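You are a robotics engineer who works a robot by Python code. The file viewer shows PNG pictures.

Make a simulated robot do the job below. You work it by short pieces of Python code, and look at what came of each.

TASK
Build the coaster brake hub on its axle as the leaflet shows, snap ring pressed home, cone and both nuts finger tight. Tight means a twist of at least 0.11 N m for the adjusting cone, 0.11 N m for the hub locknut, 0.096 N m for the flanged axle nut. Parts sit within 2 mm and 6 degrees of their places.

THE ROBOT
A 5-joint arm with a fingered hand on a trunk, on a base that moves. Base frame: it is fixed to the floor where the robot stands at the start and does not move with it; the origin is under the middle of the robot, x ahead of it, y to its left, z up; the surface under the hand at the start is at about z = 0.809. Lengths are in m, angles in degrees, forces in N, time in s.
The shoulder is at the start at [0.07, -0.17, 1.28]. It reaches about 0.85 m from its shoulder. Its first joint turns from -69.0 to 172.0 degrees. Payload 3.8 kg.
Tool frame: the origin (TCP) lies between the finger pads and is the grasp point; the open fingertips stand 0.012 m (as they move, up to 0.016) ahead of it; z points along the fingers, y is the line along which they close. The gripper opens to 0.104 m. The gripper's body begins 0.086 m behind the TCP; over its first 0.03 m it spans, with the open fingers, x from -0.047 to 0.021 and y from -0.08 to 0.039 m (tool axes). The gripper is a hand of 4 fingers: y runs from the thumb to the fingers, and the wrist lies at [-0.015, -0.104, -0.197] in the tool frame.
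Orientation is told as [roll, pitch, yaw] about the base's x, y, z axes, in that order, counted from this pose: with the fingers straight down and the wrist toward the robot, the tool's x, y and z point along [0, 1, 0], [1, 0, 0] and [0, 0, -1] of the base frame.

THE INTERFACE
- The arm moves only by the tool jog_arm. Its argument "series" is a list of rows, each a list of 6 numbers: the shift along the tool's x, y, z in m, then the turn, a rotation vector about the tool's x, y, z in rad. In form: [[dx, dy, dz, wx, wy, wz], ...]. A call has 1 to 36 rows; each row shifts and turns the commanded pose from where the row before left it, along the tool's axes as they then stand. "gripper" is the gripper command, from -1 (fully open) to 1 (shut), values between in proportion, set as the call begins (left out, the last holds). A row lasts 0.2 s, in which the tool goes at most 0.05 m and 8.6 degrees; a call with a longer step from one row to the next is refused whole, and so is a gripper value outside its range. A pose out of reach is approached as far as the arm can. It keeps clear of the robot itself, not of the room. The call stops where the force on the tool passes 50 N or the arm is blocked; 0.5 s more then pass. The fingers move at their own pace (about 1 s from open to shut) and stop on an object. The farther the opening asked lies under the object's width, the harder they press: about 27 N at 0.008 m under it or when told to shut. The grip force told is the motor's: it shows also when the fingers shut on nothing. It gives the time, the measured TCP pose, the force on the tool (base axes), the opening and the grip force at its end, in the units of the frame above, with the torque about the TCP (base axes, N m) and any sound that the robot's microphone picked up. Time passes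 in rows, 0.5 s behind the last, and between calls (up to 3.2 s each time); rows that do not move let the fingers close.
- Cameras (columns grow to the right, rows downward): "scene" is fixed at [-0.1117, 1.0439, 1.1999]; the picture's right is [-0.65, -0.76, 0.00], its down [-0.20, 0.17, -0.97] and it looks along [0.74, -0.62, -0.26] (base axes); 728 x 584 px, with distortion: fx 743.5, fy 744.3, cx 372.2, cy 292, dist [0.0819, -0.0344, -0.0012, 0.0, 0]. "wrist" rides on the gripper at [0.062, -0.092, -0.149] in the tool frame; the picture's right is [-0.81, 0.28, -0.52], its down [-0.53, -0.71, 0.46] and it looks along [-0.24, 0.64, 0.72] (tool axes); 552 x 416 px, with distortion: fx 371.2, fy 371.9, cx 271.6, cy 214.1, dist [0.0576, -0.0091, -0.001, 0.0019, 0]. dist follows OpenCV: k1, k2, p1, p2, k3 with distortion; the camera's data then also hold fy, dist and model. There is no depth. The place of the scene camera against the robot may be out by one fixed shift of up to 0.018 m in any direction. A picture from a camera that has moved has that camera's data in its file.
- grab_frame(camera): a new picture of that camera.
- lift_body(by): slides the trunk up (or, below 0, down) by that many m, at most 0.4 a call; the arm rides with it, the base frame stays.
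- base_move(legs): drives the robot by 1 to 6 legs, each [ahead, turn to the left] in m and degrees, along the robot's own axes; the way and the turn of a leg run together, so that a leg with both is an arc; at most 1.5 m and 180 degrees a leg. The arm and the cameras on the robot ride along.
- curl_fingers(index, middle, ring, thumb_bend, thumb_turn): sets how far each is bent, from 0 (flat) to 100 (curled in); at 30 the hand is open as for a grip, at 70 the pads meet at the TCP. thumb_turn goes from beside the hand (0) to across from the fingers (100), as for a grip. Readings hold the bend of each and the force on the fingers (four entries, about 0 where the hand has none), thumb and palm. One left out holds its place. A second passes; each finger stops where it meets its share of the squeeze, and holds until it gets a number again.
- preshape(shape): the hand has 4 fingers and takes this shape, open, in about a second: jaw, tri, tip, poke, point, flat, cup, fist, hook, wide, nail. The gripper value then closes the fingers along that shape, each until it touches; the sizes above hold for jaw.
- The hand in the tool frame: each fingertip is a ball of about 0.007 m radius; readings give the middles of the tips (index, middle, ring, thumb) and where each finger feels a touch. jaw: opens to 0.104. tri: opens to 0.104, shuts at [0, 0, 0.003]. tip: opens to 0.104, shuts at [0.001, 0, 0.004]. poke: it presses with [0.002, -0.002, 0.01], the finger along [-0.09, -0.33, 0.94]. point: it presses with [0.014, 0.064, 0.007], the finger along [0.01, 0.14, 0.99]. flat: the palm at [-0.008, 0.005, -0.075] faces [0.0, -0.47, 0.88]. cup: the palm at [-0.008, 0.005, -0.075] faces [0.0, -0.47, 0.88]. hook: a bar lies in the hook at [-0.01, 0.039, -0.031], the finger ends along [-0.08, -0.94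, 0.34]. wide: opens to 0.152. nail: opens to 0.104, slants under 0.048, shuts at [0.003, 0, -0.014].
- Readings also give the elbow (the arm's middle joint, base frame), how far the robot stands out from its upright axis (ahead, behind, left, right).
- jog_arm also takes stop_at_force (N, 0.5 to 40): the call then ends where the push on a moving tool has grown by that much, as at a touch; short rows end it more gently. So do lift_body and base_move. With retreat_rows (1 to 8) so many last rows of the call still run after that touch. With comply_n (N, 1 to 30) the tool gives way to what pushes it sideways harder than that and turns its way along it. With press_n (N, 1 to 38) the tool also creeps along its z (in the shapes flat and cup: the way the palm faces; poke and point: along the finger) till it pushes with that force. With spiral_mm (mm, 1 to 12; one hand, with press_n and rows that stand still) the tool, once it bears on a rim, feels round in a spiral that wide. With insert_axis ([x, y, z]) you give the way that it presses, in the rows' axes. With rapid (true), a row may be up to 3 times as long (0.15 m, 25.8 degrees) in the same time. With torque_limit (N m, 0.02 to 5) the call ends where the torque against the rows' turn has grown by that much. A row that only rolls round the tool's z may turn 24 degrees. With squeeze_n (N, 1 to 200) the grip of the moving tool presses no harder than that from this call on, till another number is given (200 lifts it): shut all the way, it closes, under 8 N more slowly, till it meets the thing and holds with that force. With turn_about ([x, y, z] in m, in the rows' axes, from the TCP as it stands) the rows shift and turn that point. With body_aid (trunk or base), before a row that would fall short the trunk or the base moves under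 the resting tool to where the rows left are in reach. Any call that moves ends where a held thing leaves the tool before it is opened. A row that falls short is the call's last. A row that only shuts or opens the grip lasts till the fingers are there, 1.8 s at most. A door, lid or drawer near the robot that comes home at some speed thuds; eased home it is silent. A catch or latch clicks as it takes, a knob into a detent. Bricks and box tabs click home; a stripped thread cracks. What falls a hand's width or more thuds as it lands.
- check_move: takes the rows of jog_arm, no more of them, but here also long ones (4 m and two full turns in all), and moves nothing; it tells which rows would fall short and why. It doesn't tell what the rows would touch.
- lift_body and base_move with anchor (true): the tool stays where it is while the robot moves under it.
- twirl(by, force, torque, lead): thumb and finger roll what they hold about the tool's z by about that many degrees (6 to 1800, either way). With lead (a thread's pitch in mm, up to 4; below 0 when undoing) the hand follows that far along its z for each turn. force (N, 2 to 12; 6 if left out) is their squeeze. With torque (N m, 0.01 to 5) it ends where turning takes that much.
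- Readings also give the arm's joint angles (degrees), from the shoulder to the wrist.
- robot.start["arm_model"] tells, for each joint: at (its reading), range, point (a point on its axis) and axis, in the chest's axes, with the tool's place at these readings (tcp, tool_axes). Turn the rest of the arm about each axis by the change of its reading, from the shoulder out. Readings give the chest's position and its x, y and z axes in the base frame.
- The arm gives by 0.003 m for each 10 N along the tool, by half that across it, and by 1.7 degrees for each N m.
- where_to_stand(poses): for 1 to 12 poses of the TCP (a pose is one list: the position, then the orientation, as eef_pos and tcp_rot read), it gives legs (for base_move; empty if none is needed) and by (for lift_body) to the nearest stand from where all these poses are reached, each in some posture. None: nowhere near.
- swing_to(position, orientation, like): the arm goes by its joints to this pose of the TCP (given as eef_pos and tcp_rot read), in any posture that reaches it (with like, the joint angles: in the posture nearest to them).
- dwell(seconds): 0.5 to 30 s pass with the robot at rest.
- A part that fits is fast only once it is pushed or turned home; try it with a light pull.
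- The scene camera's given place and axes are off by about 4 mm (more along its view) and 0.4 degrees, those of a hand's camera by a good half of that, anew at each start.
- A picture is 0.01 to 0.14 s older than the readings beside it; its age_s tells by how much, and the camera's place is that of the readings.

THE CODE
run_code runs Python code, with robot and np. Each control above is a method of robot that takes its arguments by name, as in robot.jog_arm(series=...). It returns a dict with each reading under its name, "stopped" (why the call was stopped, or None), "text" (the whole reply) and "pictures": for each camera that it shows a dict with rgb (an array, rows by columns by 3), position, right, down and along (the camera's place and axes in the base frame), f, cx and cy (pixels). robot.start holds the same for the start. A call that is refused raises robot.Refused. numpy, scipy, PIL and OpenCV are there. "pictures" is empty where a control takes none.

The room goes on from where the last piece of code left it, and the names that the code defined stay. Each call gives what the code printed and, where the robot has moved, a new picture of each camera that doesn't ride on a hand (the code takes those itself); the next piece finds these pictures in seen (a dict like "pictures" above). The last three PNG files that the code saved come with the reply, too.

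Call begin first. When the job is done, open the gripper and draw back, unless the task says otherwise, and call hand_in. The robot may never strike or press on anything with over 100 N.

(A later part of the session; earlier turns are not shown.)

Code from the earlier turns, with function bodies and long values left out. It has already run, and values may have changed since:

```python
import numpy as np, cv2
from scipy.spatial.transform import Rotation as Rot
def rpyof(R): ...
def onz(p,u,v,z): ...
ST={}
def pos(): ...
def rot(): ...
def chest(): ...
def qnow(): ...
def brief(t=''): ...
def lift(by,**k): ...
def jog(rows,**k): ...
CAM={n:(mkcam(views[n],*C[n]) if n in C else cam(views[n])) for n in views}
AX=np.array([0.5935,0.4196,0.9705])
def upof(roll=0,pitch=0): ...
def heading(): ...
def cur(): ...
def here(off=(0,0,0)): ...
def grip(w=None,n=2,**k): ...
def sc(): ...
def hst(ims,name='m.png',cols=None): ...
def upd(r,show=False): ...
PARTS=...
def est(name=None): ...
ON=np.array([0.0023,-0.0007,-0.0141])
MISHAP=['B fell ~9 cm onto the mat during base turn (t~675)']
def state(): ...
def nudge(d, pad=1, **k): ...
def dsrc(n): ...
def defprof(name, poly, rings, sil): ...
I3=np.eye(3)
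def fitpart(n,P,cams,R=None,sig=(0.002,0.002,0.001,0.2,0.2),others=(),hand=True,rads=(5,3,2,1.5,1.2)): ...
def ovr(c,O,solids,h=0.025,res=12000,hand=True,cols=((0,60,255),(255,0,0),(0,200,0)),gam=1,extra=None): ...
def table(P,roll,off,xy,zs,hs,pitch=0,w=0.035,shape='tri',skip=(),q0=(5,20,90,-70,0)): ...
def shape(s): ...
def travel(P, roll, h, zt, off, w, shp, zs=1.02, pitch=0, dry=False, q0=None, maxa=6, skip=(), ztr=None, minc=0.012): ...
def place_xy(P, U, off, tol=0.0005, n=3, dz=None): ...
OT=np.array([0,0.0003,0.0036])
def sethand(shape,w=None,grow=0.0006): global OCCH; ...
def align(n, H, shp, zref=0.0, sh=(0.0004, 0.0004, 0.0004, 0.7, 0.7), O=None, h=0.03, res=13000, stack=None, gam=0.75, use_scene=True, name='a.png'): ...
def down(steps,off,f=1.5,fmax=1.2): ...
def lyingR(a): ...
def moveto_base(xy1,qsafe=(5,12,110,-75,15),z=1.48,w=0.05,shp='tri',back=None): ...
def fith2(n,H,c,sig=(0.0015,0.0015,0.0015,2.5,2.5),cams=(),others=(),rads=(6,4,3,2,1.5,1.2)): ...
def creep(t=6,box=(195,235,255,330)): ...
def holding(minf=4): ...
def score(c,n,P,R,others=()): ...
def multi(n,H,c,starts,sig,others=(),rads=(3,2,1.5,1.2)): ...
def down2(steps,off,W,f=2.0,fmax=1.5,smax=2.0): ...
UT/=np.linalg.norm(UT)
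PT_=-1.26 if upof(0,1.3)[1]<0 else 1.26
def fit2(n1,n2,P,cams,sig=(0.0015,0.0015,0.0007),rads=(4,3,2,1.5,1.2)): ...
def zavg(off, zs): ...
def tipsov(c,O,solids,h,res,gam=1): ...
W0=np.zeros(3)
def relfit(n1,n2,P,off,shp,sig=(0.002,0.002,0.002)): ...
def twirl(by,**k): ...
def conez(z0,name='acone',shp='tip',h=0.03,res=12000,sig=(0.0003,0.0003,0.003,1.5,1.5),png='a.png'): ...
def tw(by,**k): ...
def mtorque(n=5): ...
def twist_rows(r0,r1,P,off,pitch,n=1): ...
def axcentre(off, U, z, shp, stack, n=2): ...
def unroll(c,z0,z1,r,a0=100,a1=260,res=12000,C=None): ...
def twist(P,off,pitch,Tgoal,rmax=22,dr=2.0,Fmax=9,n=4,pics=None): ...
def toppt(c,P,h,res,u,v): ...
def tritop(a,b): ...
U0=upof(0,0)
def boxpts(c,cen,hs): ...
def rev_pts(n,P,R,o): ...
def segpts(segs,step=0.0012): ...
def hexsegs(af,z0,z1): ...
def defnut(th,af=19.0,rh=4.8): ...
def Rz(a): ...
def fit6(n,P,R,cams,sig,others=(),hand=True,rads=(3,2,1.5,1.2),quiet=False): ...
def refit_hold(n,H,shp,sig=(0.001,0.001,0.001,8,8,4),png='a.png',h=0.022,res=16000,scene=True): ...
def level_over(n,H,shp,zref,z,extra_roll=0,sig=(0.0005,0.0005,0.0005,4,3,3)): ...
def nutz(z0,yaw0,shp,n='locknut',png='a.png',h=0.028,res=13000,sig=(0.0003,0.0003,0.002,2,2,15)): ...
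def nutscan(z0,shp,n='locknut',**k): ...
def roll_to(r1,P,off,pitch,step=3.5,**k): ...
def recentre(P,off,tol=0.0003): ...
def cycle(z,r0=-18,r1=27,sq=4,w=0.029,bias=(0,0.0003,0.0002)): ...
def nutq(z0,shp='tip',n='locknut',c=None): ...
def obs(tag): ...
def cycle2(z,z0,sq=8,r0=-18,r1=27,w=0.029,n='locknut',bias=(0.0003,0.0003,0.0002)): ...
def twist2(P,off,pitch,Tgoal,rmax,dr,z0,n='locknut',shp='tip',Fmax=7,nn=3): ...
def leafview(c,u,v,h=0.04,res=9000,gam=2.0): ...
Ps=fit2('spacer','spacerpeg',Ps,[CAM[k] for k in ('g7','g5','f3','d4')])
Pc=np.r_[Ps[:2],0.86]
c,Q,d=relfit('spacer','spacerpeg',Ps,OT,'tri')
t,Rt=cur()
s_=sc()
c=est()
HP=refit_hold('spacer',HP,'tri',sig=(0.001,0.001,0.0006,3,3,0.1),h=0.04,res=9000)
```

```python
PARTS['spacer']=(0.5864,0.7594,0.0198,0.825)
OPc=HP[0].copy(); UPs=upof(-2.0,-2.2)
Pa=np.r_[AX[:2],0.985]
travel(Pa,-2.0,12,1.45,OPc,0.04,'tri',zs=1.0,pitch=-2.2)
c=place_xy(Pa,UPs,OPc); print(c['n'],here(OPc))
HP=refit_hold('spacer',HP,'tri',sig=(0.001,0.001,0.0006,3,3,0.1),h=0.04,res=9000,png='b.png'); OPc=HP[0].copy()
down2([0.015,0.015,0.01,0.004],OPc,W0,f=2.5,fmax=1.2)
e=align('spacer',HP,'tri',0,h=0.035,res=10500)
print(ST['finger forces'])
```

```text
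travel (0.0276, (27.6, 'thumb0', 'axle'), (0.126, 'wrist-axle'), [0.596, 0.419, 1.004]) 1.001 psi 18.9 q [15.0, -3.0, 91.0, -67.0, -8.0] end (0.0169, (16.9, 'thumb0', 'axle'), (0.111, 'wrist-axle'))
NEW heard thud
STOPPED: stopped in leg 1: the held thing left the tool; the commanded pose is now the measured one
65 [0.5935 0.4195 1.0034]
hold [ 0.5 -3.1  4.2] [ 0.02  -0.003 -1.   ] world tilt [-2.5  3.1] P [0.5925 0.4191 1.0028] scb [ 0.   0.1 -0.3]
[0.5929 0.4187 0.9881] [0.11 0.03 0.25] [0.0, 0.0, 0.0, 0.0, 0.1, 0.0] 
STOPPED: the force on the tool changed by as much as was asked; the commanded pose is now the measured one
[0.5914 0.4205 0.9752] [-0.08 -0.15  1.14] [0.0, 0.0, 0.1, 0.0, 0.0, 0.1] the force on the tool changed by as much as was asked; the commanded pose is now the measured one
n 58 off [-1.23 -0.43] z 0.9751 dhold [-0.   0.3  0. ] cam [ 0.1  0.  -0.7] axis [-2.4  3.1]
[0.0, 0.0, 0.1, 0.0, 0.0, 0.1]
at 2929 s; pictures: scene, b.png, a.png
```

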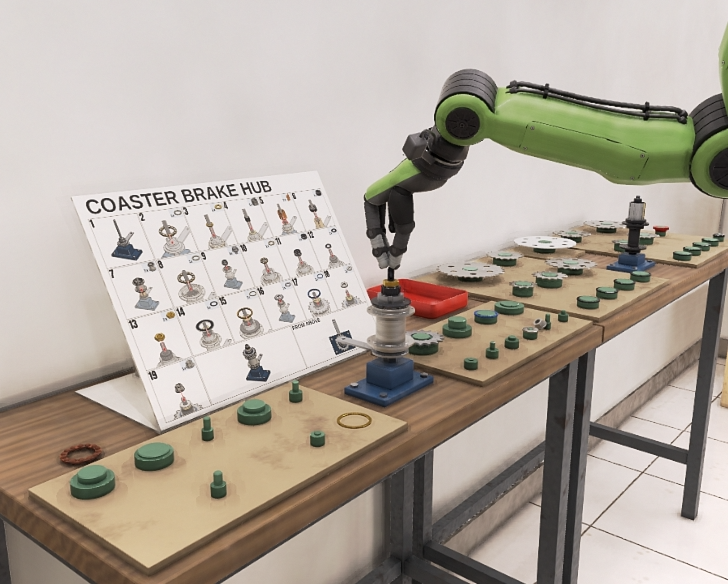

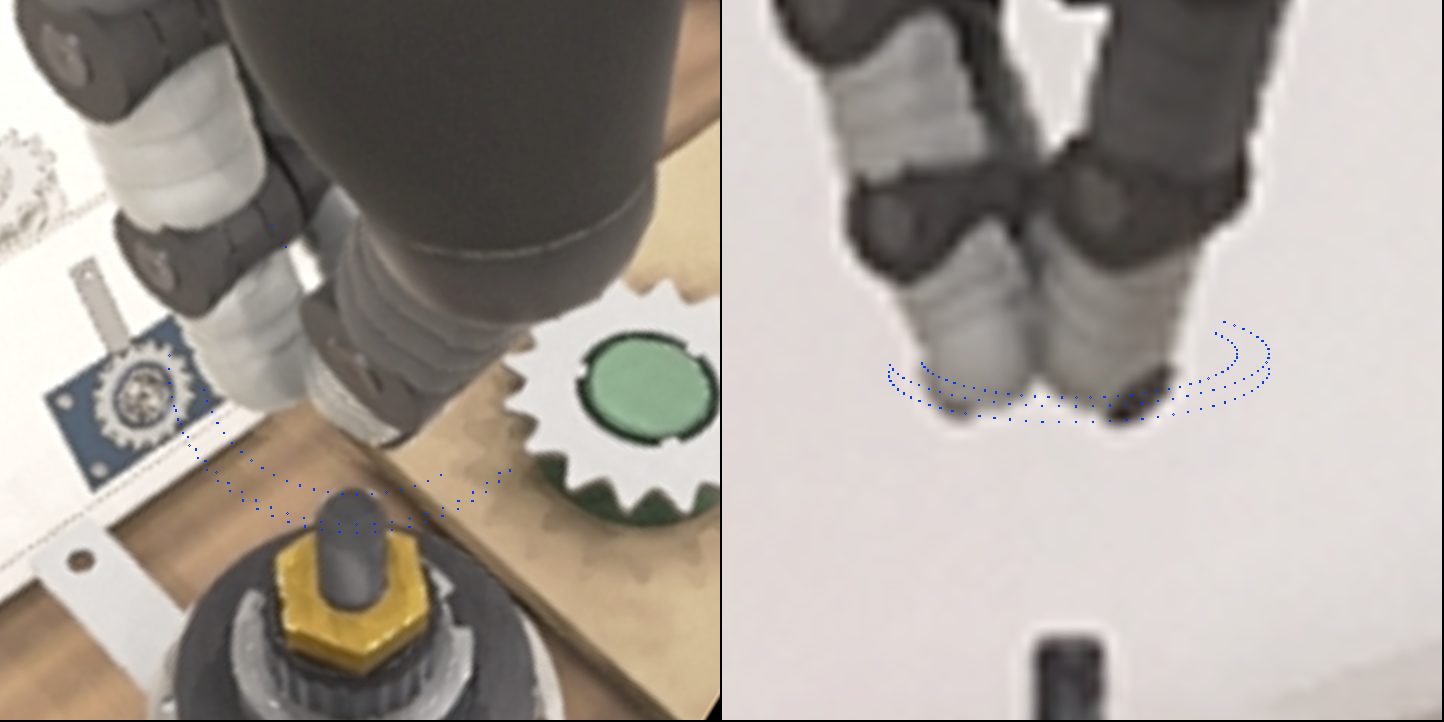

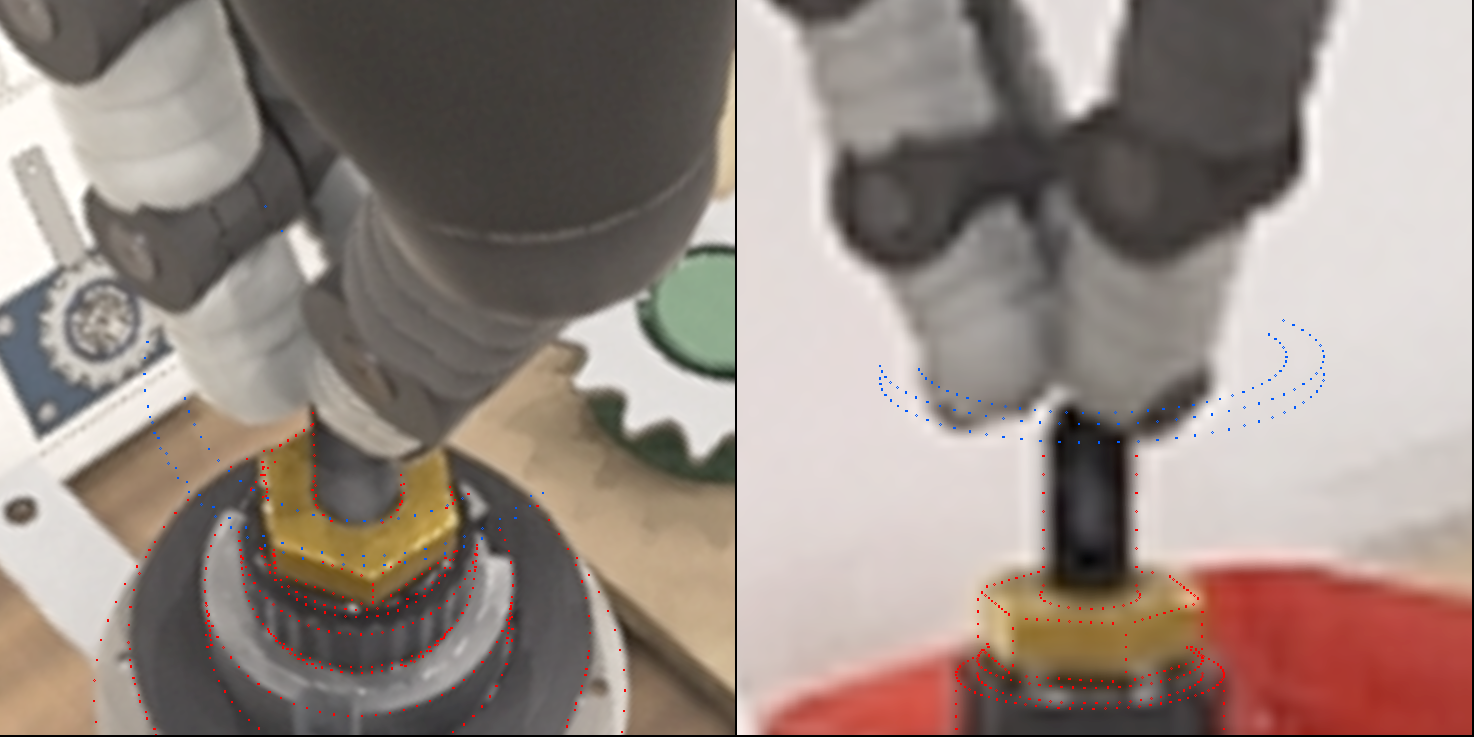

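```python
MISHAP.append('spacer ring slipped out during base turn, fell ~19 cm onto left mat (thud); empty fingers then touched the axle tip ~1-2 N')
print(MISHAP)
lift(0.035); brief()
s_=sc(); Pr=onz(s_,354,421,0.811); print(Pr)
defprof('ring0',[[17.6,-1],[21.2,-1],[21.2,1],[17.6,1]],[[21.15,0],[17.7,0]],[])
P,R=fitpart('spacer',Pr,[s_],sig=(0.004,0.004,0.0001,0.01,0.01),hand=False)
hst([ovr(s_,P,[('spacer',P,R)],0.04,10000)],'a.png')
h0,xy,z0,q=state(); print(h0,xy,z0,q)
table(np.r_[P[:2],0.8162],0,ON,xy,[1.25,1.3,1.35],[25,30,35,40],0,0.047,'nail')
```

```text
['B fell ~9 cm onto the mat during base turn (t~675)', 'B dropped 1 cm in 1 N test', 'B fell ~18 cm from above axle (thud), landed on table near leaflet foot (t~803)', 'A toppled off the cone at release and fell ~5 cm onto the fixture plate (t~1018)', 'hub shell slipped out as the fingers closed on its flange (12 N), tipped off its peg onto its side on the mat', 'small cage dropped last ~1 cm into its cup (seated)', 'spacer ring slipped out during base turn, fell ~19 cm onto left mat (thud); empty fingers then touched the axle tip ~1-2 N']
 t 2930.2 p [0.5961, 0.4187, 1.0133] rpy [-2.2, -2.2, 2.8] F [-0.1, 0.2, -0.4] T [0.0, -0.02, 0.0] op 0.0 g 3.4 q [-0.8, 25.9, 105.8, -74.3, 40.3] base [0.0053, 0.4214, 36.1] cz 1.4736
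[0.5267 0.5347 0.811 ]
spacer [0.5283 0.534  0.811 ] d [ 1.5 -0.7 -0. ] sd [0.27 0.23 0.1 ] tilt [0. 0.]
36.0345342517834 [0.0055 0.4243] 1.4736 [ -0.8  25.9 105.8 -74.3  40.3]
z 1.25 h 25 psi 31 [8.0, -4.0, 105.0, -76.0, -6.0] m 19 (0.052, 'wrist-table') [(35.8, 'index1', 'pegs_b'), (36.1, 'index2', 'pegs_b')]
z 1.25 h 30 psi 27 [5.0, 2.0, 108.0, -76.0, 3.0] m 25 (0.052, 'wrist-table') [(33.5, 'index1', 'pegs_b'), (33.5, 'index2', 'pegs_b')]
z 1.25 h 35 psi 24 [2.0, 8.0, 111.0, -77.0, 13.0] m 31 (0.052, 'wrist-table') [(31.1, 'index2', 'pegs_b'), (31.3, 'index2', 'pegs')]
z 1.25 h 40 psi 20 [-1.0, 14.0, 113.0, -78.0, 25.0] m 31 (0.052, 'wrist-table') [(28.9, 'index2', 'pegs'), (29.0, 'index2', 'pegs_b')]
z 1.30 h 25 psi 30 [6.0, -4.0, 97.0, -66.0, -6.0] m 19 (0.052, 'wrist-table') [(35.5, 'index1', 'pegs_b'), (35.7, 'index2', 'pegs_b')]
z 1.30 h 30 psi 28 [4.0, 2.0, 100.0, -66.0, 3.0] m 25 (0.052, 'wrist-table') [(33.7, 'index1', 'pegs_b'), (33.7, 'index2', 'pegs_b')]
z 1.30 h 35 psi 25 [1.0, 7.0, 103.0, -67.0, 12.0] m 30 (0.052, 'wrist-table') [(31.9, 'index2', 'pegs_b'), (32.1, 'index1', 'pegs_b')]
z 1.30 h 40 psi 22 [-3.0, 13.0, 105.0, -67.0, 22.0] m 36 (0.052, 'wrist-table') [(30.2, 'index2', 'pegs_b'), (30.3, 'index2', 'pegs')]
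z 1.35 h 25 psi 30 [6.0, -3.0, 87.0, -56.0, -5.0] m 20 (0.052, 'wrist-table') [(35.1, 'index1', 'pegs_b'), (35.3, 'index2', 'pegs_b')]
z 1.35 h 30 psi 28 [3.0, 2.0, 90.0, -56.0, 3.0] m 25 (0.052, 'wrist-table') [(33.9, 'index1', 'pegs_b'), (33.9, 'index2', 'pegs_b')]
z 1.35 h 35 psi 26 [0.0, 7.0, 93.0, -57.0, 11.0] m 30 (0.052, 'wrist-table') [(32.6, 'index2', 'pegs_b'), (32.7, 'index1', 'pegs_b')]
z 1.35 h 40 psi 24 [-3.0, 12.0, 95.0, -57.0, 20.0] m 35 (0.052, 'wrist-table') [(31.4, 'index2', 'pegs_b'), (31.6, 'index2', 'pegs')]
at 2930 s; pictures: scene, a.png
```

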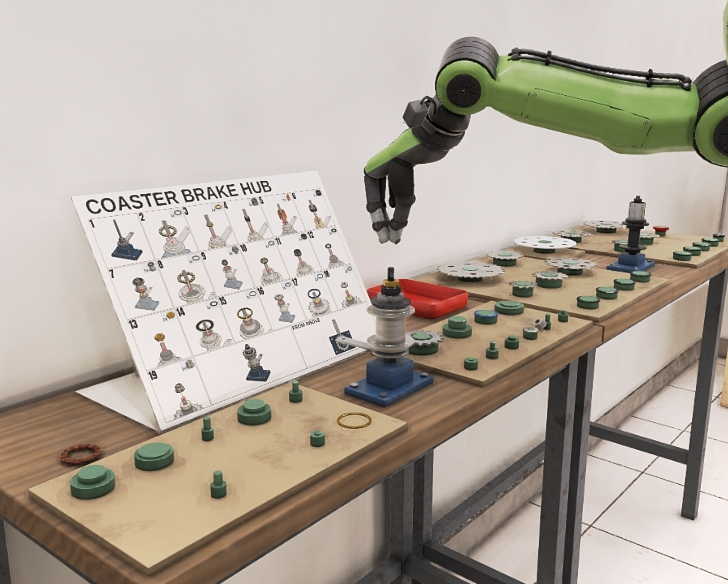

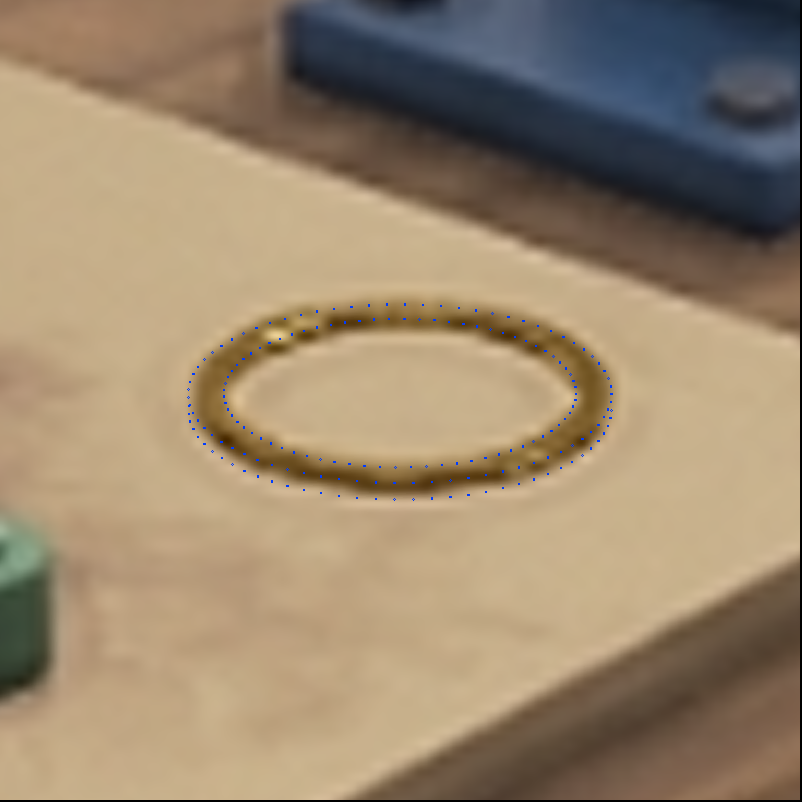

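```python
Psp=P.copy()
shape('nail'); grip(0.046,n=3); print(ST['fingertips'],ST['opening'])
Pc=np.r_[Psp[:2],0.85]
travel(Pc,0,heading(),1.38,ON,0.046,'nail',zs=1.0,pitch=0)
c=place_xy(Pc,U0,ON); print(c['n'],here(ON),rpyof(rot()))
sethand('nail')
P,R=fitpart('spacer',np.r_[Psp[:2],0.8105],[c],sig=(0.003,0.003,0.0002,0.01,0.01))
hst([tipsov(c,P,[('spacer',P,R)],0.05,8000),tipsov(sc(),P,[('spacer',P,R)],0.05,8000)],'a.png')
```

```text
[[0.0009, 0.0304, -0.0137], [-0.0084, -0.0035, -0.0471], [-0.0245, -0.0075, -0.0545], [0.001, -0.0312, -0.015]] 0.0459
travel (0.0539, (53.9, 'index0', 'axle'), (0.135, 'wrist-axle'), [0.579, 0.445, 1.009]) 0.936 psi 25.7 q [-0.0, 8.0, 94.0, -58.0, 13.0] end (0.0433, (43.3, 'index1', 'pegs'), (0.07, 'wrist-hub'))
 t 2939.5 p [0.5277, 0.534, 0.8378] rpy [0.2, 0.1, 25.7] F [0.1, 0.0, 0.8] T [0.0, 0.01, -0.01] op 0.046 g 0.1 q [-0.4, 7.6, 94.2, -57.6, 13.0] base [0.0053, 0.4214, 36.1] cz 1.3823
15 [0.5285 0.5338 0.8495] [-0.1  0.  25.9]
spacer [0.5291 0.5331 0.8104] d [ 0.8 -0.9 -0.1] sd [0.11 0.06 0.18] tilt [-0.  0.]
at 2941 s; pictures: scene, a.png
```

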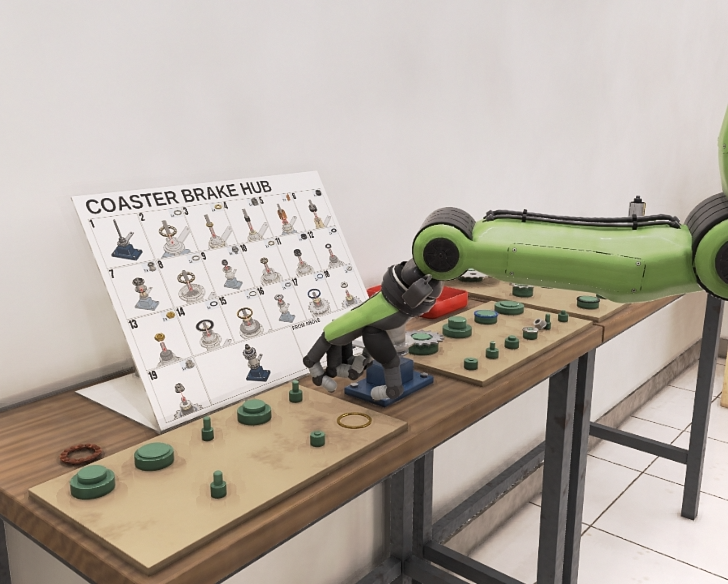

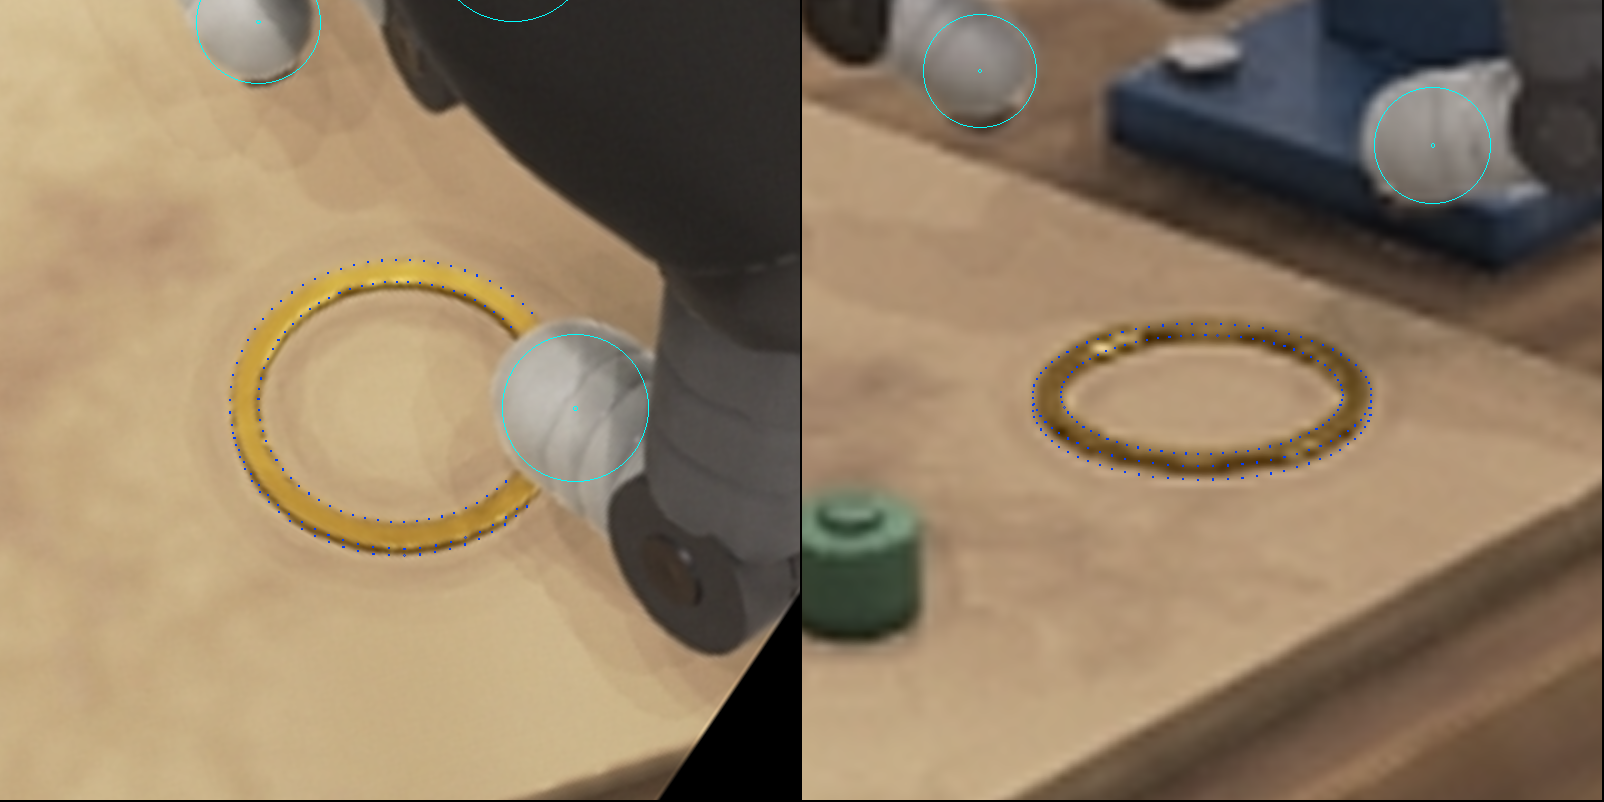

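```python
ONs=np.array([0.0013,-0.0005,-0.0141])
Psp=P.copy()
c=place_xy(np.r_[Psp[:2],0.85],U0,ONs)
m=zavg(ONs,[0.012,0.008,0.005,0.004])
c=est(); sethand('nail')
P,R=fitpart('spacer',np.r_[Psp[:2],0.8104+here(ONs)[2]-m[2]],[c],sig=(0.003,0.003,0.0002,0.01,0.01))
d=cur()[1].T@(P-here(ONs)); print(d*1e3)
if np.abs(d[:2]).max()>0.0005: nudge(cur()[1]@np.r_[d[:2],0]*0.9)
down([0.002,0.001,0.001,0.001,0.001,0.001],ONs,f=2,fmax=0.9); print(ST.get('touch'))
c=est(); sethand('nail')
P,R=fitpart('spacer',np.r_[Psp[:2],here(ONs)[2]-0.0065],[c],sig=(0.003,0.003,0.0003,0.01,0.01))
print(cur()[1].T@(P-here(ONs))*1e3)
hst([tipsov(c,P,[('spacer',P,R)],0.05,8000),tipsov(sc(),P,[('spacer',P,R)],0.05,8000)],'a.png')
```

```text
avg [0.5286 0.5332 0.8205] [0.3 0.1 0.1]
spacer [0.5293 0.5334 0.8103] d [ 0.3  0.3 -0.1] sd [0.14 0.06 0.18] tilt [0. 0.]
[-0.1539  0.758  10.1123]
[0.5291 0.5338 0.8177] [ 0.13 -0.07 -0.19] [0.0, 0.0, 0.0, 0.0, 0.0, 0.0] 
[0.5285 0.534  0.817 ] [ 0.   -0.28  0.36] [0.0, 0.0, 0.0, 0.1, 0.1, 0.0] 
STOPPED: the force on the tool changed by as much as was asked; the commanded pose is now the measured one
[0.5286 0.5339 0.8168] [-0.36  0.43  0.57] [0.0, 0.0, 0.1, 0.0, 0.7, 0.0] the force on the tool changed by as much as was asked; the commanded pose is now the measured one
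[None, None, None, [-0.0039, -0.0241, -0.0061]]
spacer [0.5291 0.5332 0.8103] d [ 0.   0.2 -0.2] sd [0.19 0.06 0.25] tilt [-0.  0.]
[-0.2066 -0.547   6.7056]
at 2950 s; pictures: scene, a.png
```

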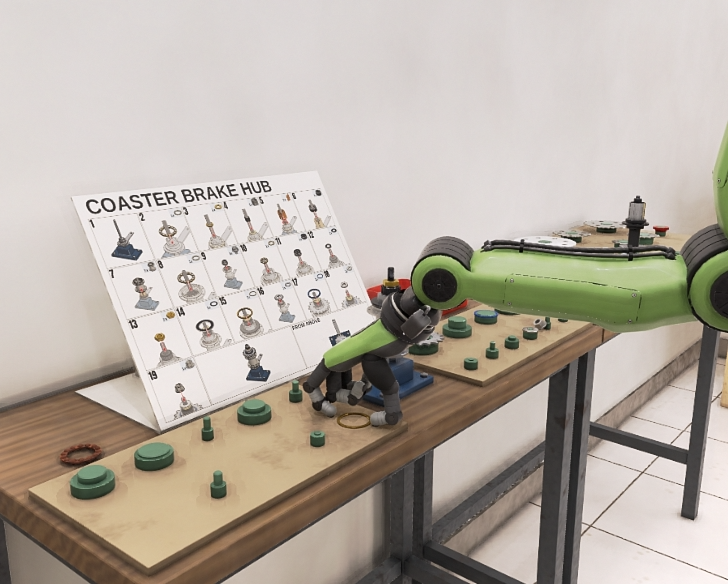

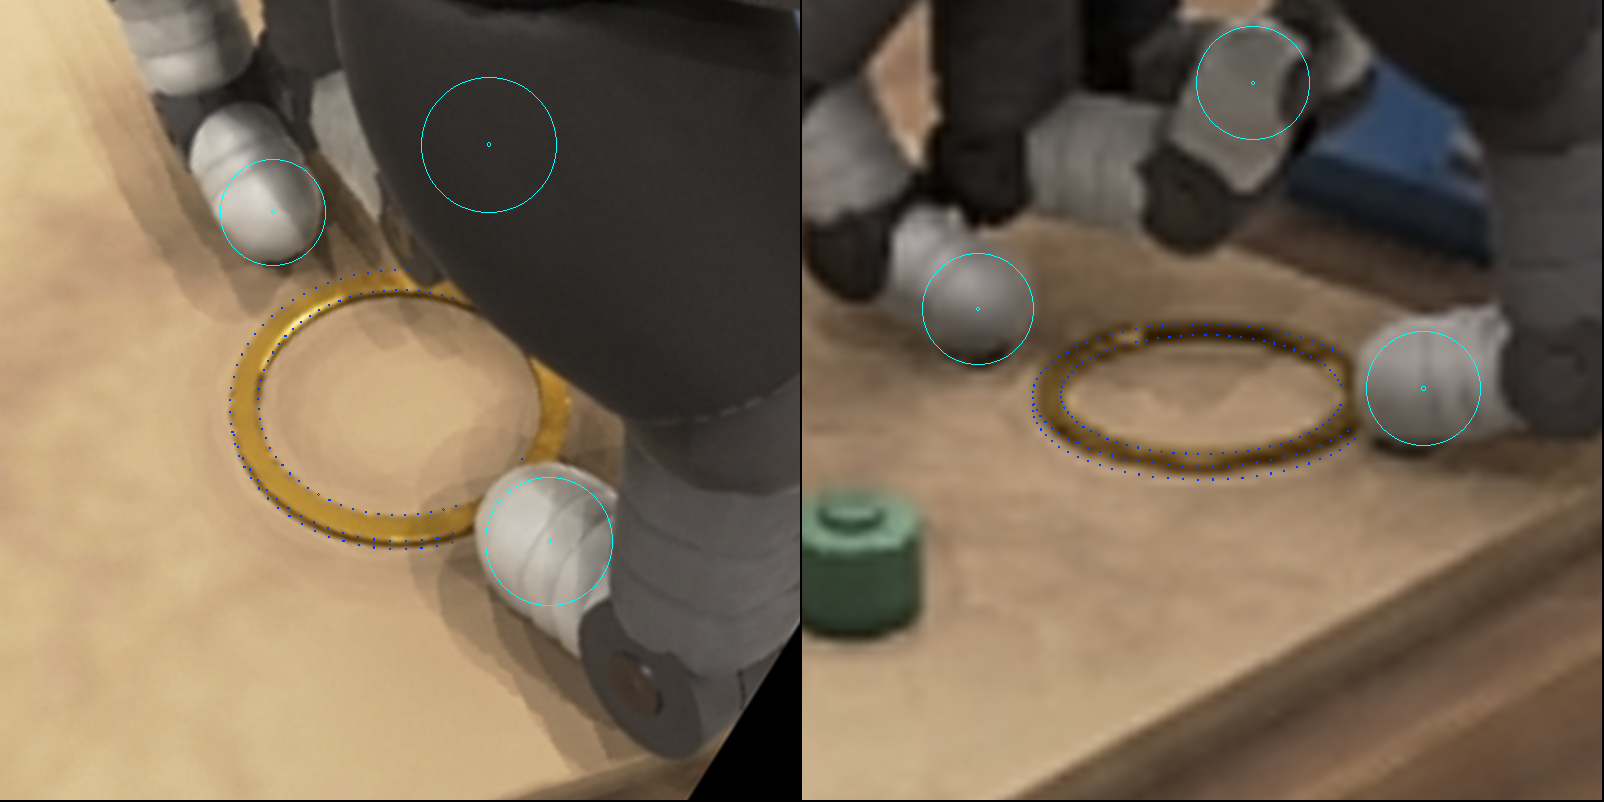

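```python
jog([[0]*6]*4,press_n=3); print(ST['finger forces'],ST.get('touch'))
jog([[0]*6]*8,gripper=1.0,squeeze_n=5,press_n=3); brief(); print(ST['finger forces'],ST.get('touch'),ST['fingertips'])
lift(0.004); lift(0.004); print(ST['finger forces'],ST['opening'],ST.get('touch'))
HP=(np.array([0.0013,-0.0005,-0.0072]),np.diag([1.,-1,-1]))
HP=refit_hold('spacer',HP,'nail',sig=(0.0015,0.001,0.0006,4,3,0.1),h=0.04,res=9000,png='b.png')
for i in range(2):
    upd(robot.dwell(seconds=10)); print(ST['finger forces'],ST['opening'],ST.get('touch'))
    HP=refit_hold('spacer',HP,'nail',sig=(0.001,0.001,0.0006,4,3,0.1),h=0.04,res=9000)
```

```text
[0.0, 0.0, 0.0, 0.1, 2.3, 0.0] [None, None, None, [-0.0022, -0.0263, -0.0056]]
 t 2953.0 p [0.5295, 0.5329, 0.8025] rpy [-0.1, -0.1, 25.8] F [0.0, -1.7, 3.1] T [-0.02, -0.01, -0.01] op 0.0353 g 4.7 q [-0.1, 7.7, 93.1, -56.6, 12.6] base [0.0053, 0.4214, 36.1] cz 1.35
[6.9, 0.0, 0.0, 0.1, 6.1, 0.0] [[0.002, 0.0199, -0.0066], None, None, [0.0016, -0.0215, -0.0072]] [[0.002, 0.0243, -0.0134], [-0.0095, -0.0033, -0.0566], [-0.0247, -0.0053, -0.0642], [0.002, -0.0261, -0.015]]
[4.8, 0.0, 0.0, 0.1, 4.6, 0.1] 0.0348 [[0.0015, 0.0201, -0.0067], None, None, [0.0017, -0.0221, -0.0066]]
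hold [ 1.9 -0.9 -7.9] [-0.011  0.018 -1.   ] world tilt [1.1 0. ] P [0.5292 0.534  0.8176] scb [-0.1 -0.4  0.4]
[4.9, 0.0, 0.0, 0.1, 4.7, 0.0] 0.0348 [[0.0005, 0.0205, -0.0074], None, None, [0.0029, -0.0226, -0.0067]]
hold [ 2.1 -1.2 -8.1] [-0.003  0.017 -1.   ] world tilt [0.9 0.4] P [0.5285 0.5341 0.818 ] scb [-0.2 -0.3  0.1]
[5.1, 0.1, 0.0, 0.0, 5.0, 0.0] 0.0351 [[0.0016, 0.0199, -0.0075], None, None, [0.0019, -0.0217, -0.0069]]
hold [ 1.8 -1.4 -8.3] [ 0.001  0.013 -1.   ] world tilt [0.6 0.6] P [0.5287 0.5336 0.8183] scb [-0.5 -0.5 -0.2]
at 2974 s; pictures: scene, b.png, a.png
```

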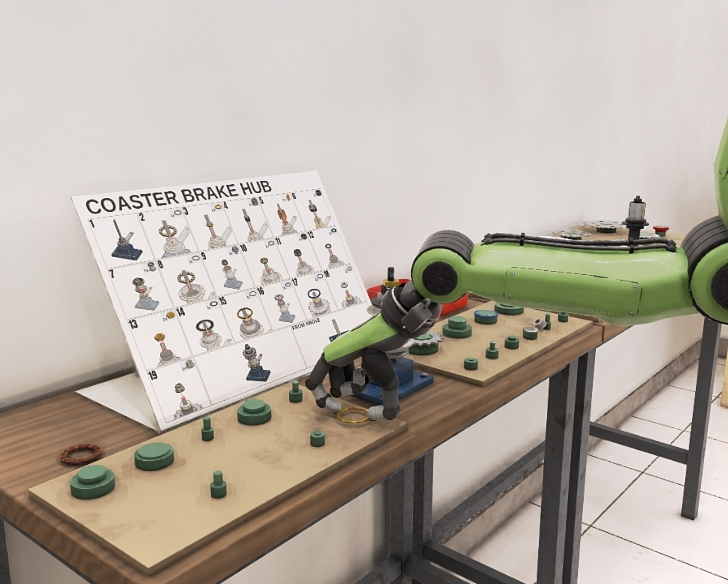

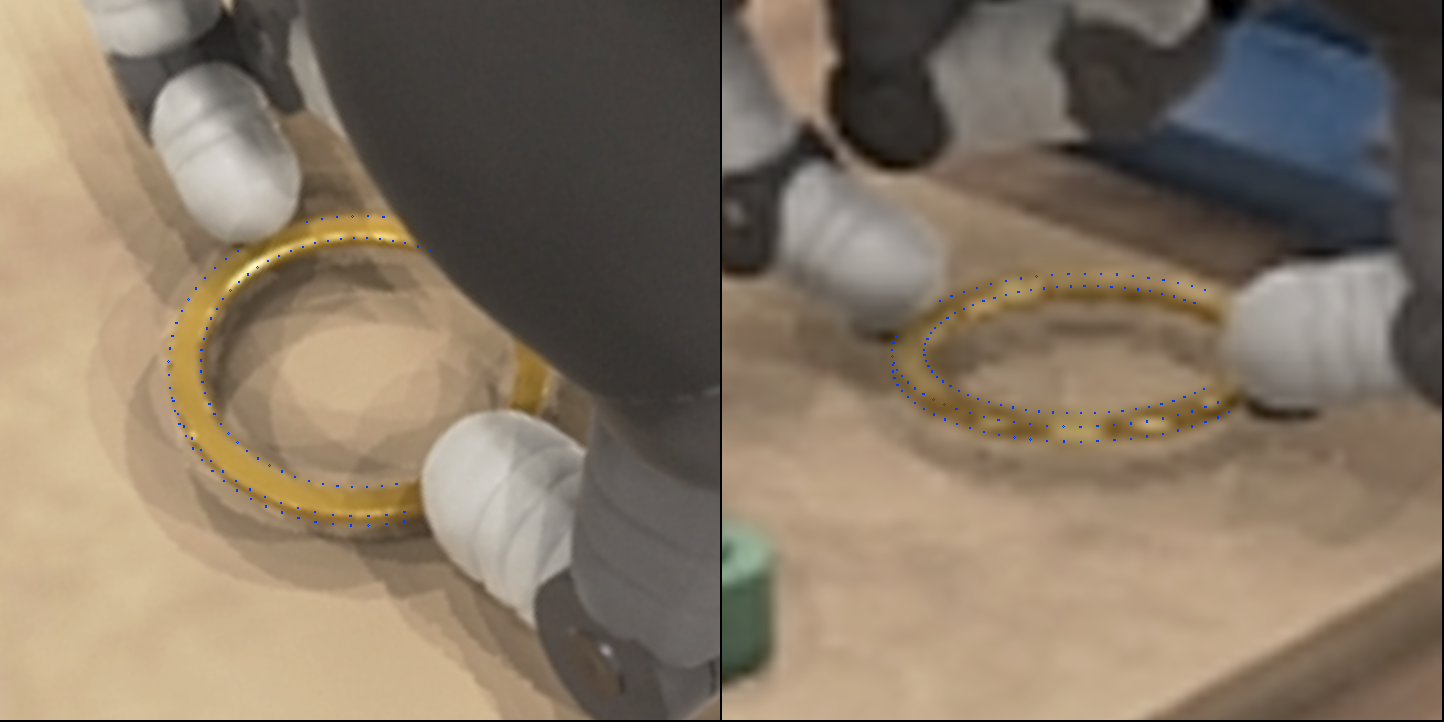

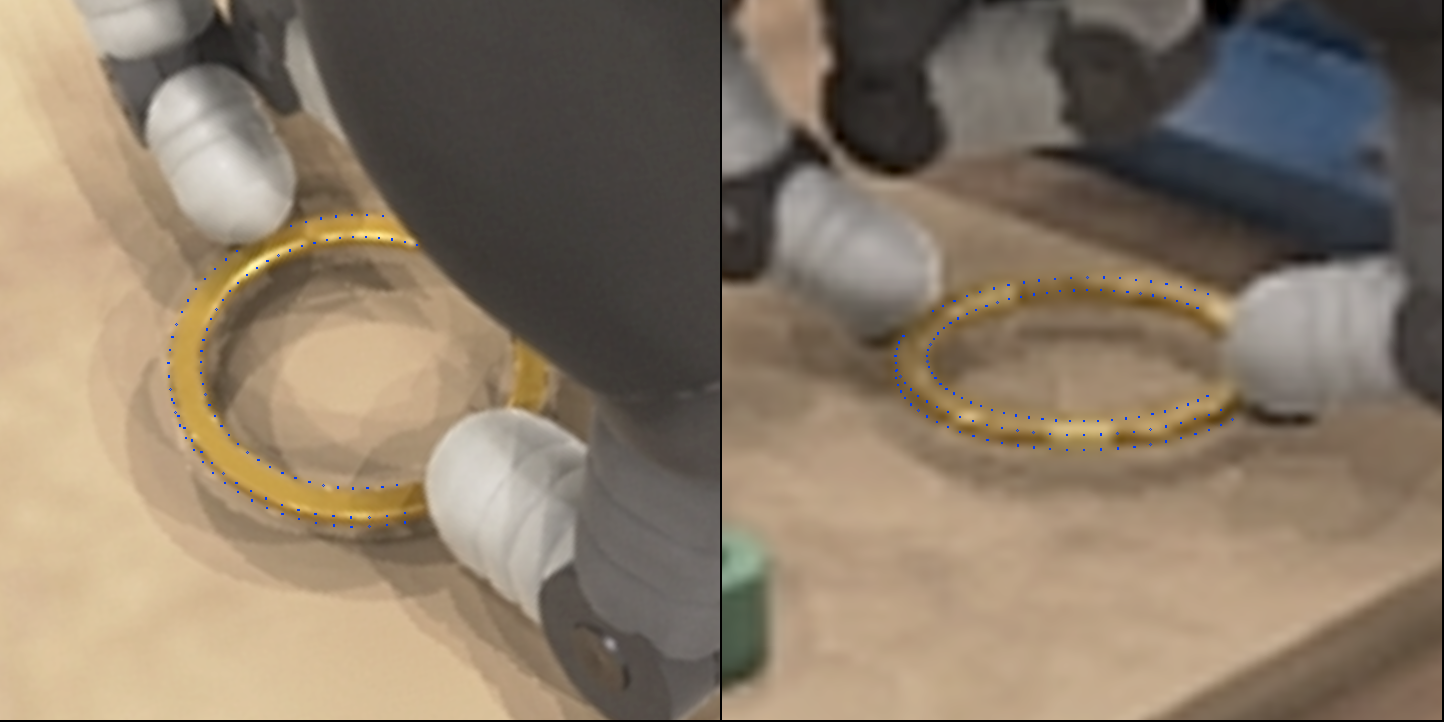

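```python
for n in ['travel','align','refit_hold','level_over','conez','down','down2','mv','place_xy','zavg','table','handclear','grip','lift','jog']:
    try:
        print(dsrc(n))
    except Exception as e:
        print(n,'ERR',e)
print(HP, ST['opening'], ST['finger forces'], pos(), heading())
```

```text
travel : np array P float () =>P; upof ('roll', 'pitch') () =>U; state () =>h0; =>xy; =>z0; =>q; np array off float () =>off; ztr ? min 1.48 max z0 ('zt', 'zt') zs + P 2 [] - () () ztr =>ztr; here off () =>p0; h0 xy z0 q h0 xy ztr q =>seq; cur () 1 [] T EZ @ =>u0; p0 2 [] ztr + z0 - =>za; q =>qa; za zs 0.005 - bool(<) ? np linspace za zs int np ceil zs za - 0.04 / () () 1 + () 1 None =>z_; ik np r_ p0 None 2 z_ [] u0 off qa chat h0 xy ztr () () =>qa; =>e; =>_; seq append h0 xy ztr qa () ; ; ik ('P', 'U') ('off', 'q0') ? (5, 10, 95, -60, 10) q0 chat h xy zt () () =>qf; =>e; =>Rf; e 0.002 bool(<) ? unreachable qf e () P 2 [] ztr + zt - =>zb; =>dn; qf =>qb; zb zs 0.005 - bool(<) ? np linspace zb zs int np ceil zs zb - 0.04 / () () 1 + () 1 None =>z_; dn append qb () ; ik np r_ P None 2 z_ [] ('U', 'off') qb chat h xy ztr () () =>qb; =>e; =>_; ; abs h h0 - () 3 bool(>) ? max 1 int np ceil np abs qb qa - () max () 35 / () () () 1 =>n; None =>best; ('arm', 'base') =>first; seq turn_seq h0 xy ztr qa h qb n first () 1 None + dn None None -1 [] =>x; h xy ztr x ; =>x; + =>s2; chk_seq s2 len seq () 1 - None ('w', 'shp') skip () =>wst; =>zm; best ? wst 0 [] best 0 [] 0 [] bool(>) ? wst zm s2 =>best; ; best =>wst; =>zm; =>s2; s2 h xy zt qf + =>s2; print travel wst zm psi round yawof Rf () 1 () q np round qf () tolist () end chk_seq s2 -2 None ('w', 'shp') skip () 0 [] None 3 () ; dry ? s2 ret wst 0 [] minc bool(>) ? z0 =>zc; s2 1 None =>hh; =>_; =>zz; =>qq; zz zc 0.002 + bool(>)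 ? lift zz chest () 0 [] 2 [] - () ; zz =>zc; np abs qq qnow () - () max () 1.0 bool(>) ? jto qq maxa () get stopped () ? ; abs hh heading () - () 1.2 bool(>) ? turn hh () ; ST stopped [] ? ; zz zc 0.002 - bool(<) ? lift zz chest () 0 [] 2 [] - () ; zz =>zc; ST stopped [] ? ; ; brief () ; ; =>x;
None
align : stack ? STACK stack est () =>c; sc () =>s_; sethand shp () ; hw H () c n [] 12 bool(>=) ? 0.0003 0.0008 =>se; np r_ sh None 3 np radians sh 3 None () ('se', 'se') se [] =>sig; P R n <code> P R n <code> =>ps; stack <code> c pw sw True range len stack () () =>i; c i sw <code> i pw sw <code> True ; =>i; + =>terms; use_scene ? terms append s_ ps stack <code> True () ; fitgen terms sig (3, 2, 1.5, 1.2) () =>x; =>C; pw x () =>_; =>Pp; =>Rp; Pp x 5 8 + Rp None None 2 [] zref * + =>Q; Q None 2 AX None 2 - =>e; print n c n [] off np round e 1000.0 * 2 () z round Q 2 [] 4 () dhold np round x None 3 1000.0 * 1 () cam np round x 5 8 1000.0 * 1 () axis np round np degrees Rp None 2 2 [] () 1 () () ; O ? Q O =>O; name ? hst ovr ('c', 'O') pw x () sw x () + ('h', 'res') ((0, 90, 255), (255, 0, 0)) gam ('cols', 'gam') () ovr ('s_', 'O') ps x () stack =>a; =>b; =>d; a b SCB + d ; =>d; =>b; =>a; + ('h', 'res') ((0, 90, 255), (255, 0, 0)) gam ('cols', 'gam') () name () ; LAST update ('c', 's_') tohold Pp Rp () Q ('c', 's', 'H', 'Q') () ; e ret ; =>i; ; =>d; =>b; =>a;
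None
refit_hold : est () =>c; sc () =>s_; sethand shp () ; hw H () np r_ sig None 3 np radians sig 3 None () 0.0005 0.0005 0.0005 [] =>sg; P0 R0_ n <code> =>fp; P0 R0_ n <code> =>fs; ('c', 'fp') <code> True =>terms; scene ? terms append ('s_', 'fs') <code> True () ; fitgen ('terms', 'sg') (3, 2, 1.5, 1.2) () =>('x', 'C'); fp x () =>_; =>P; =>R; tohold P R () =>H2; print hold np round H2 0 [] 1000.0 * 1 () np round H2 1 [] None None 2 [] 3 () world tilt np round np degrees R None 2 2 [] () 1 () P np round P 4 () scb np round x 6 None 1000.0 * 1 () () ; hst ovr c P fp x () ('h', 'res') 0.8 ('gam',) () ovr s_ P fs x () ('h', 'res') 0.8 ('gam',) () png () ; H2 ret
None
level_over : H 0 [] H 1 [] None None 2 [] zref * + =>('off', 'H'); 1 [] None None 2 [] =>a; upof np degrees np arcsin a 0 [] () () extra_roll + np degrees np arcsin a 1 [] () () neg () =>U; est () ; mv np r_ AX None 2 z [] ('U', 'off') 1 () ; place_xy np r_ AX None 2 z [] ('U', 'off') () ; refit_hold ('n', 'H') ('shp', 'sig') ('sig',) () =>H; H 0 [] H 1 [] None None 2 [] zref * + =>off; print bore centre off axle mm np round here off () None 2 AX None 2 - 1000.0 * 2 () z round here off () 2 [] 4 () () ; ('H', 'off') U ret
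None
conez : est () =>c; sc () =>s_; sethand shp () ; fitpart name np r_ AX None 2 z0 [] c STACK sig ('others', 'sig') () =>('P', 'R'); np r_ AX None 2 P 2 [] 0.003 - [] =>O; hst ovr ('c', 'O') ('name', 'P') R STACK + ('h', 'res') 0.7 ('gam',) () ovr ('s_', 'O') ('name', 'P') SCB + R STACK =>('a', 'b'); =>('d', 'a'); b SCB + d ; =>d; =>b; =>a; + ('h', 'res') 0.7 ('gam',) () png () ; ('P', 'R') ret ; =>d; =>b; =>a;
None
down : steps =>d; lift d neg f ('stop_at_force',) () ; ST stopped [] =>st; mforce () =>F; print np round here off () 4 () F ST finger forces [] st ? ;  () ; st ? F 2 [] fmax bool(>) ? np hypot F 0 [] F 1 [] () 2.5 bool(>) ? ; ;
None
down2 : steps =>d; lift d neg f ('stop_at_force',) () ; ST stopped [] =>st; mforce () W - =>F; print np round here off () 4 () np round F 2 () ST finger forces [] st ? ;  () ; st ? F 2 [] fmax bool(>) ? np hypot F 0 [] F 1 [] () smax bool(>) ? ; ;
None
mv : plan ('P', 'up') ('off', 'step') ('astep', 'chk') () 0 6 * pad * + =>rows; range 0 len rows () 36 () =>i; jog ('rows', 'i') i 36 + k () =>r; r stopped [] ? ; r ret ; ret
None
place_xy : range n 1 + () =>i; est () =>c; np array P () None 2 here off () None 2 - =>e; np abs e () max () tol bool(<) ? ('i', 'n') bool(==) ? ; c ret mv here off () np r_ ('e', 'i') 0 bool(==) ? 1 0.7 * 0 [] + ('U', 'off') 1 0.01 False ('pad', 'step', 'chk') () ; ; ret
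None
zavg : =>out; 0 =>tot; zs =>d; lift d neg 2 ('stop_at_force',) () ; ('tot', 'd') += =>tot; est () ; out append here off () 0 0 tot + () ; ST stopped [] ? ; ; np mean out 0 () 0 0 tot - =>m; print avg np round m 4 () np round np std out 0 () 1000.0 * 1 () () ; m ret
None
table : zs =>z; np array q0 float () =>q; hs =>h; chat ('h', 'xy') z () =>ch; ik np array P float () upof ('roll', 'pitch') () np array off () ('q', 'ch') () =>q1; =>e; =>R; e 0.001 bool(<) ? q1 =>q; fk_world ('q', 'ch') () =>p; =>R; print z %.2f h %d psi %.0f ('z', 'h') yawof R () % np round q () tolist () m %.0f np minimum q LO - HI q - () min () % clear ('q', 'ch') () handclear p R w PARTS ('shape', 'skip') () None 2 () ; ; ;
None
handclear : =>out; handcaps ('w', 'shape') () =>('n', 'a'); =>('b', 'r'); t np array a () np array b () np array a () - np linspace 0 1 10 () None None None [] * + R T @ + =>P; obs items () =>k; =>('x', 'y'); =>rr; =>zt; ('k', 'skip') ? np hypot np maximum np hypot P None None 0 [] x - P None None 1 [] y - () rr - 0 () np maximum P None None 2 [] zt - 0 () () min () r - =>d; out append round float d () 1000.0 * 1 () ('n', 'k') () ; ; out append round float P LP - n_ @ min () r - () 1000.0 * 1 () n leaflet () ; ; sorted out () None 3 ret
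None
grip : jog 0 6 * n * gripper w ? 1.0 G w () k () ret
None
lift : upd robot lift_body () by float by () k () () ret
None
jog : upd robot jog_arm () series rows =>('r', 'r'); =>x; float x () ; =>x; ; =>x; =>r; k () () ret ; =>x; ; =>x; =>r;
None
(array([ 0.0018, -0.0014, -0.0083]), array([[ 1.    ,  0.0001,  0.0006],
       [ 0.    , -0.9999,  0.0134],
       [ 0.0006, -0.0134, -0.9999]])) 0.0351 [5.1, 0.1, 0.0, 0.0, 5.0, 0.0] [0.5302 0.5333 0.8098] 36.0345342517834
at 2974 s; pictures: none, as the robot has not moved
```

```python
print(chest()[0], qnow())
for roll in (4,6):
    table(np.r_[AX[:2],0.935],roll,HP[0],state()[1],[1.40,1.42,1.44,1.46],[36],pitch=-0.7,w=0.036,shape='nail',skip=('axle','shell'))
s=travel(np.r_[AX[:2],0.99],5,heading(),1.47,HP[0],0.036,'nail',zs=1.0,pitch=-0.7,dry=True)
for x in s: print(x[0],x[2],np.round(x[3]))
```

```text
[0.0049 0.4239 1.3583] [ -0.1   7.7  93.1 -56.7  12.6]
z 1.40 h 36 psi -7 [-1.0, 26.0, 104.0, -73.0, 51.0] m 40 (0.056, 'wrist-axle') [(-1.8, 'middle0', 'hub4'), (-1.8, 'middle1', 'hub4')]
z 1.42 h 36 psi -5 [-2.0, 25.0, 100.0, -69.0, 50.0] m 44 (0.056, 'wrist-axle') [(-1.8, 'middle0', 'hub4'), (-1.8, 'middle1', 'hub4')]
z 1.44 h 36 psi -3 [-2.0, 24.0, 97.0, -64.0, 48.0] m 47 (0.056, 'wrist-axle') [(-1.8, 'middle0', 'hub4'), (-1.8, 'middle1', 'hub4')]
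z 1.46 h 36 psi -1 [-2.0, 23.0, 93.0, -59.0, 46.0] m 46 (0.056, 'wrist-axle') [(-1.8, 'middle0', 'hub4'), (-1.8, 'middle1', 'hub4')]
z 1.40 h 36 psi -9 [-2.0, 26.0, 104.0, -73.0, 55.0] m 40 (0.057, 'wrist-axle') [(-2.0, 'middle0', 'hub4'), (-2.0, 'middle1', 'hub4')]
z 1.42 h 36 psi -7 [-2.0, 25.0, 100.0, -68.0, 53.0] m 44 (0.057, 'wrist-axle') [(-2.0, 'middle0', 'hub4'), (-2.0, 'middle1', 'hub4')]
z 1.44 h 36 psi -5 [-3.0, 24.0, 97.0, -63.0, 51.0] m 47 (0.057, 'wrist-axle') [(-2.0, 'middle0', 'hub4'), (-2.0, 'middle1', 'hub4')]
z 1.46 h 36 psi -4 [-3.0, 23.0, 93.0, -59.0, 49.0] m 46 (0.057, 'wrist-axle') [(-2.0, 'middle0', 'hub4'), (-2.0, 'middle1', 'hub4')]
travel (0.0303, (30.3, 'index0', 'axle'), (0.114, 'wrist-axle'), [0.583, 0.438, 0.989]) 0.986 psi -6.5 q [-2.0, 25.0, 101.0, -70.0, 52.0] end (0.0242, (24.2, 'thumb0', 'axle'), (0.105, 'wrist-axle'))
36.0345342517834 1.3583 [ -0.   8.  93. -57.  13.]
36.0345342517834 1.4799999999999998 [ -0.   8.  93. -57.  13.]
36.0345342517834 1.4799999999999998 [ -0.   8.  99. -63.  13.]
36.0345342517834 1.4799999999999998 [  0.   9. 105. -69.  14.]
36.0345342517834 1.4799999999999998 [ -2.  25. 101. -70.  52.]
36.0345342517834 1.4799999999999998 [ -2.  25. 101. -70.  52.]
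36.0345342517834 1.47 [ -2.  25. 101. -70.  52.]
at 2974 s; pictures: none, as the robot has not moved
```

```python
lift(0.03); print(ST['opening'],ST['finger forces'],ST['stopped'])
if ST['finger forces'][0]>3 and ST['opening']>0.033:
    travel(np.r_[AX[:2],0.992],4,heading(),1.48,HP[0],0.036,'nail',zs=1.0,pitch=-0.7)
    print(ST['opening'],ST['finger forces'],ST['stopped'],here(HP[0]))
    if ST['opening']>0.033:
        HP=refit_hold('spacer',HP,'nail',[0.002,0.002,0.002,4,4,0.01])
```

```text
0.0351 [5.1, 0.0, 0.0, 0.0, 5.0, 0.0] None
travel (0.0258, (25.8, 'thumb0', 'axle'), (0.107, 'wrist-axle'), [0.595, 0.418, 0.984]) 0.984 psi -4.6 q [-2.0, 25.0, 99.0, -68.0, 49.0] end (0.0258, (25.8, 'thumb0', 'axle'), (0.107, 'wrist-axle'))
 t 2981.9 p [0.5952, 0.4191, 0.9836] rpy [4.2, -0.7, -4.8] F [0.4, 0.6, 0.9] T [0.0, -0.03, 0.04] op 0.035 g 4.8 q [-1.8, 24.7, 99.6, -67.9, 49.7] base [0.0053, 0.4214, 36.1] cz 1.4811
0.035 [5.3, 0.0, 0.0, 0.1, 5.2, 0.1] None [0.5938 0.4204 0.992 ]
hold [ 2.2 -1.3 -8.3] [ 0.004  0.026 -1.   ] world tilt [ 0.5 -4. ] P [0.594  0.4205 0.9924] scb [-0.3 -0.4  0.1]
at 2982 s; pictures: scene, a.png
```

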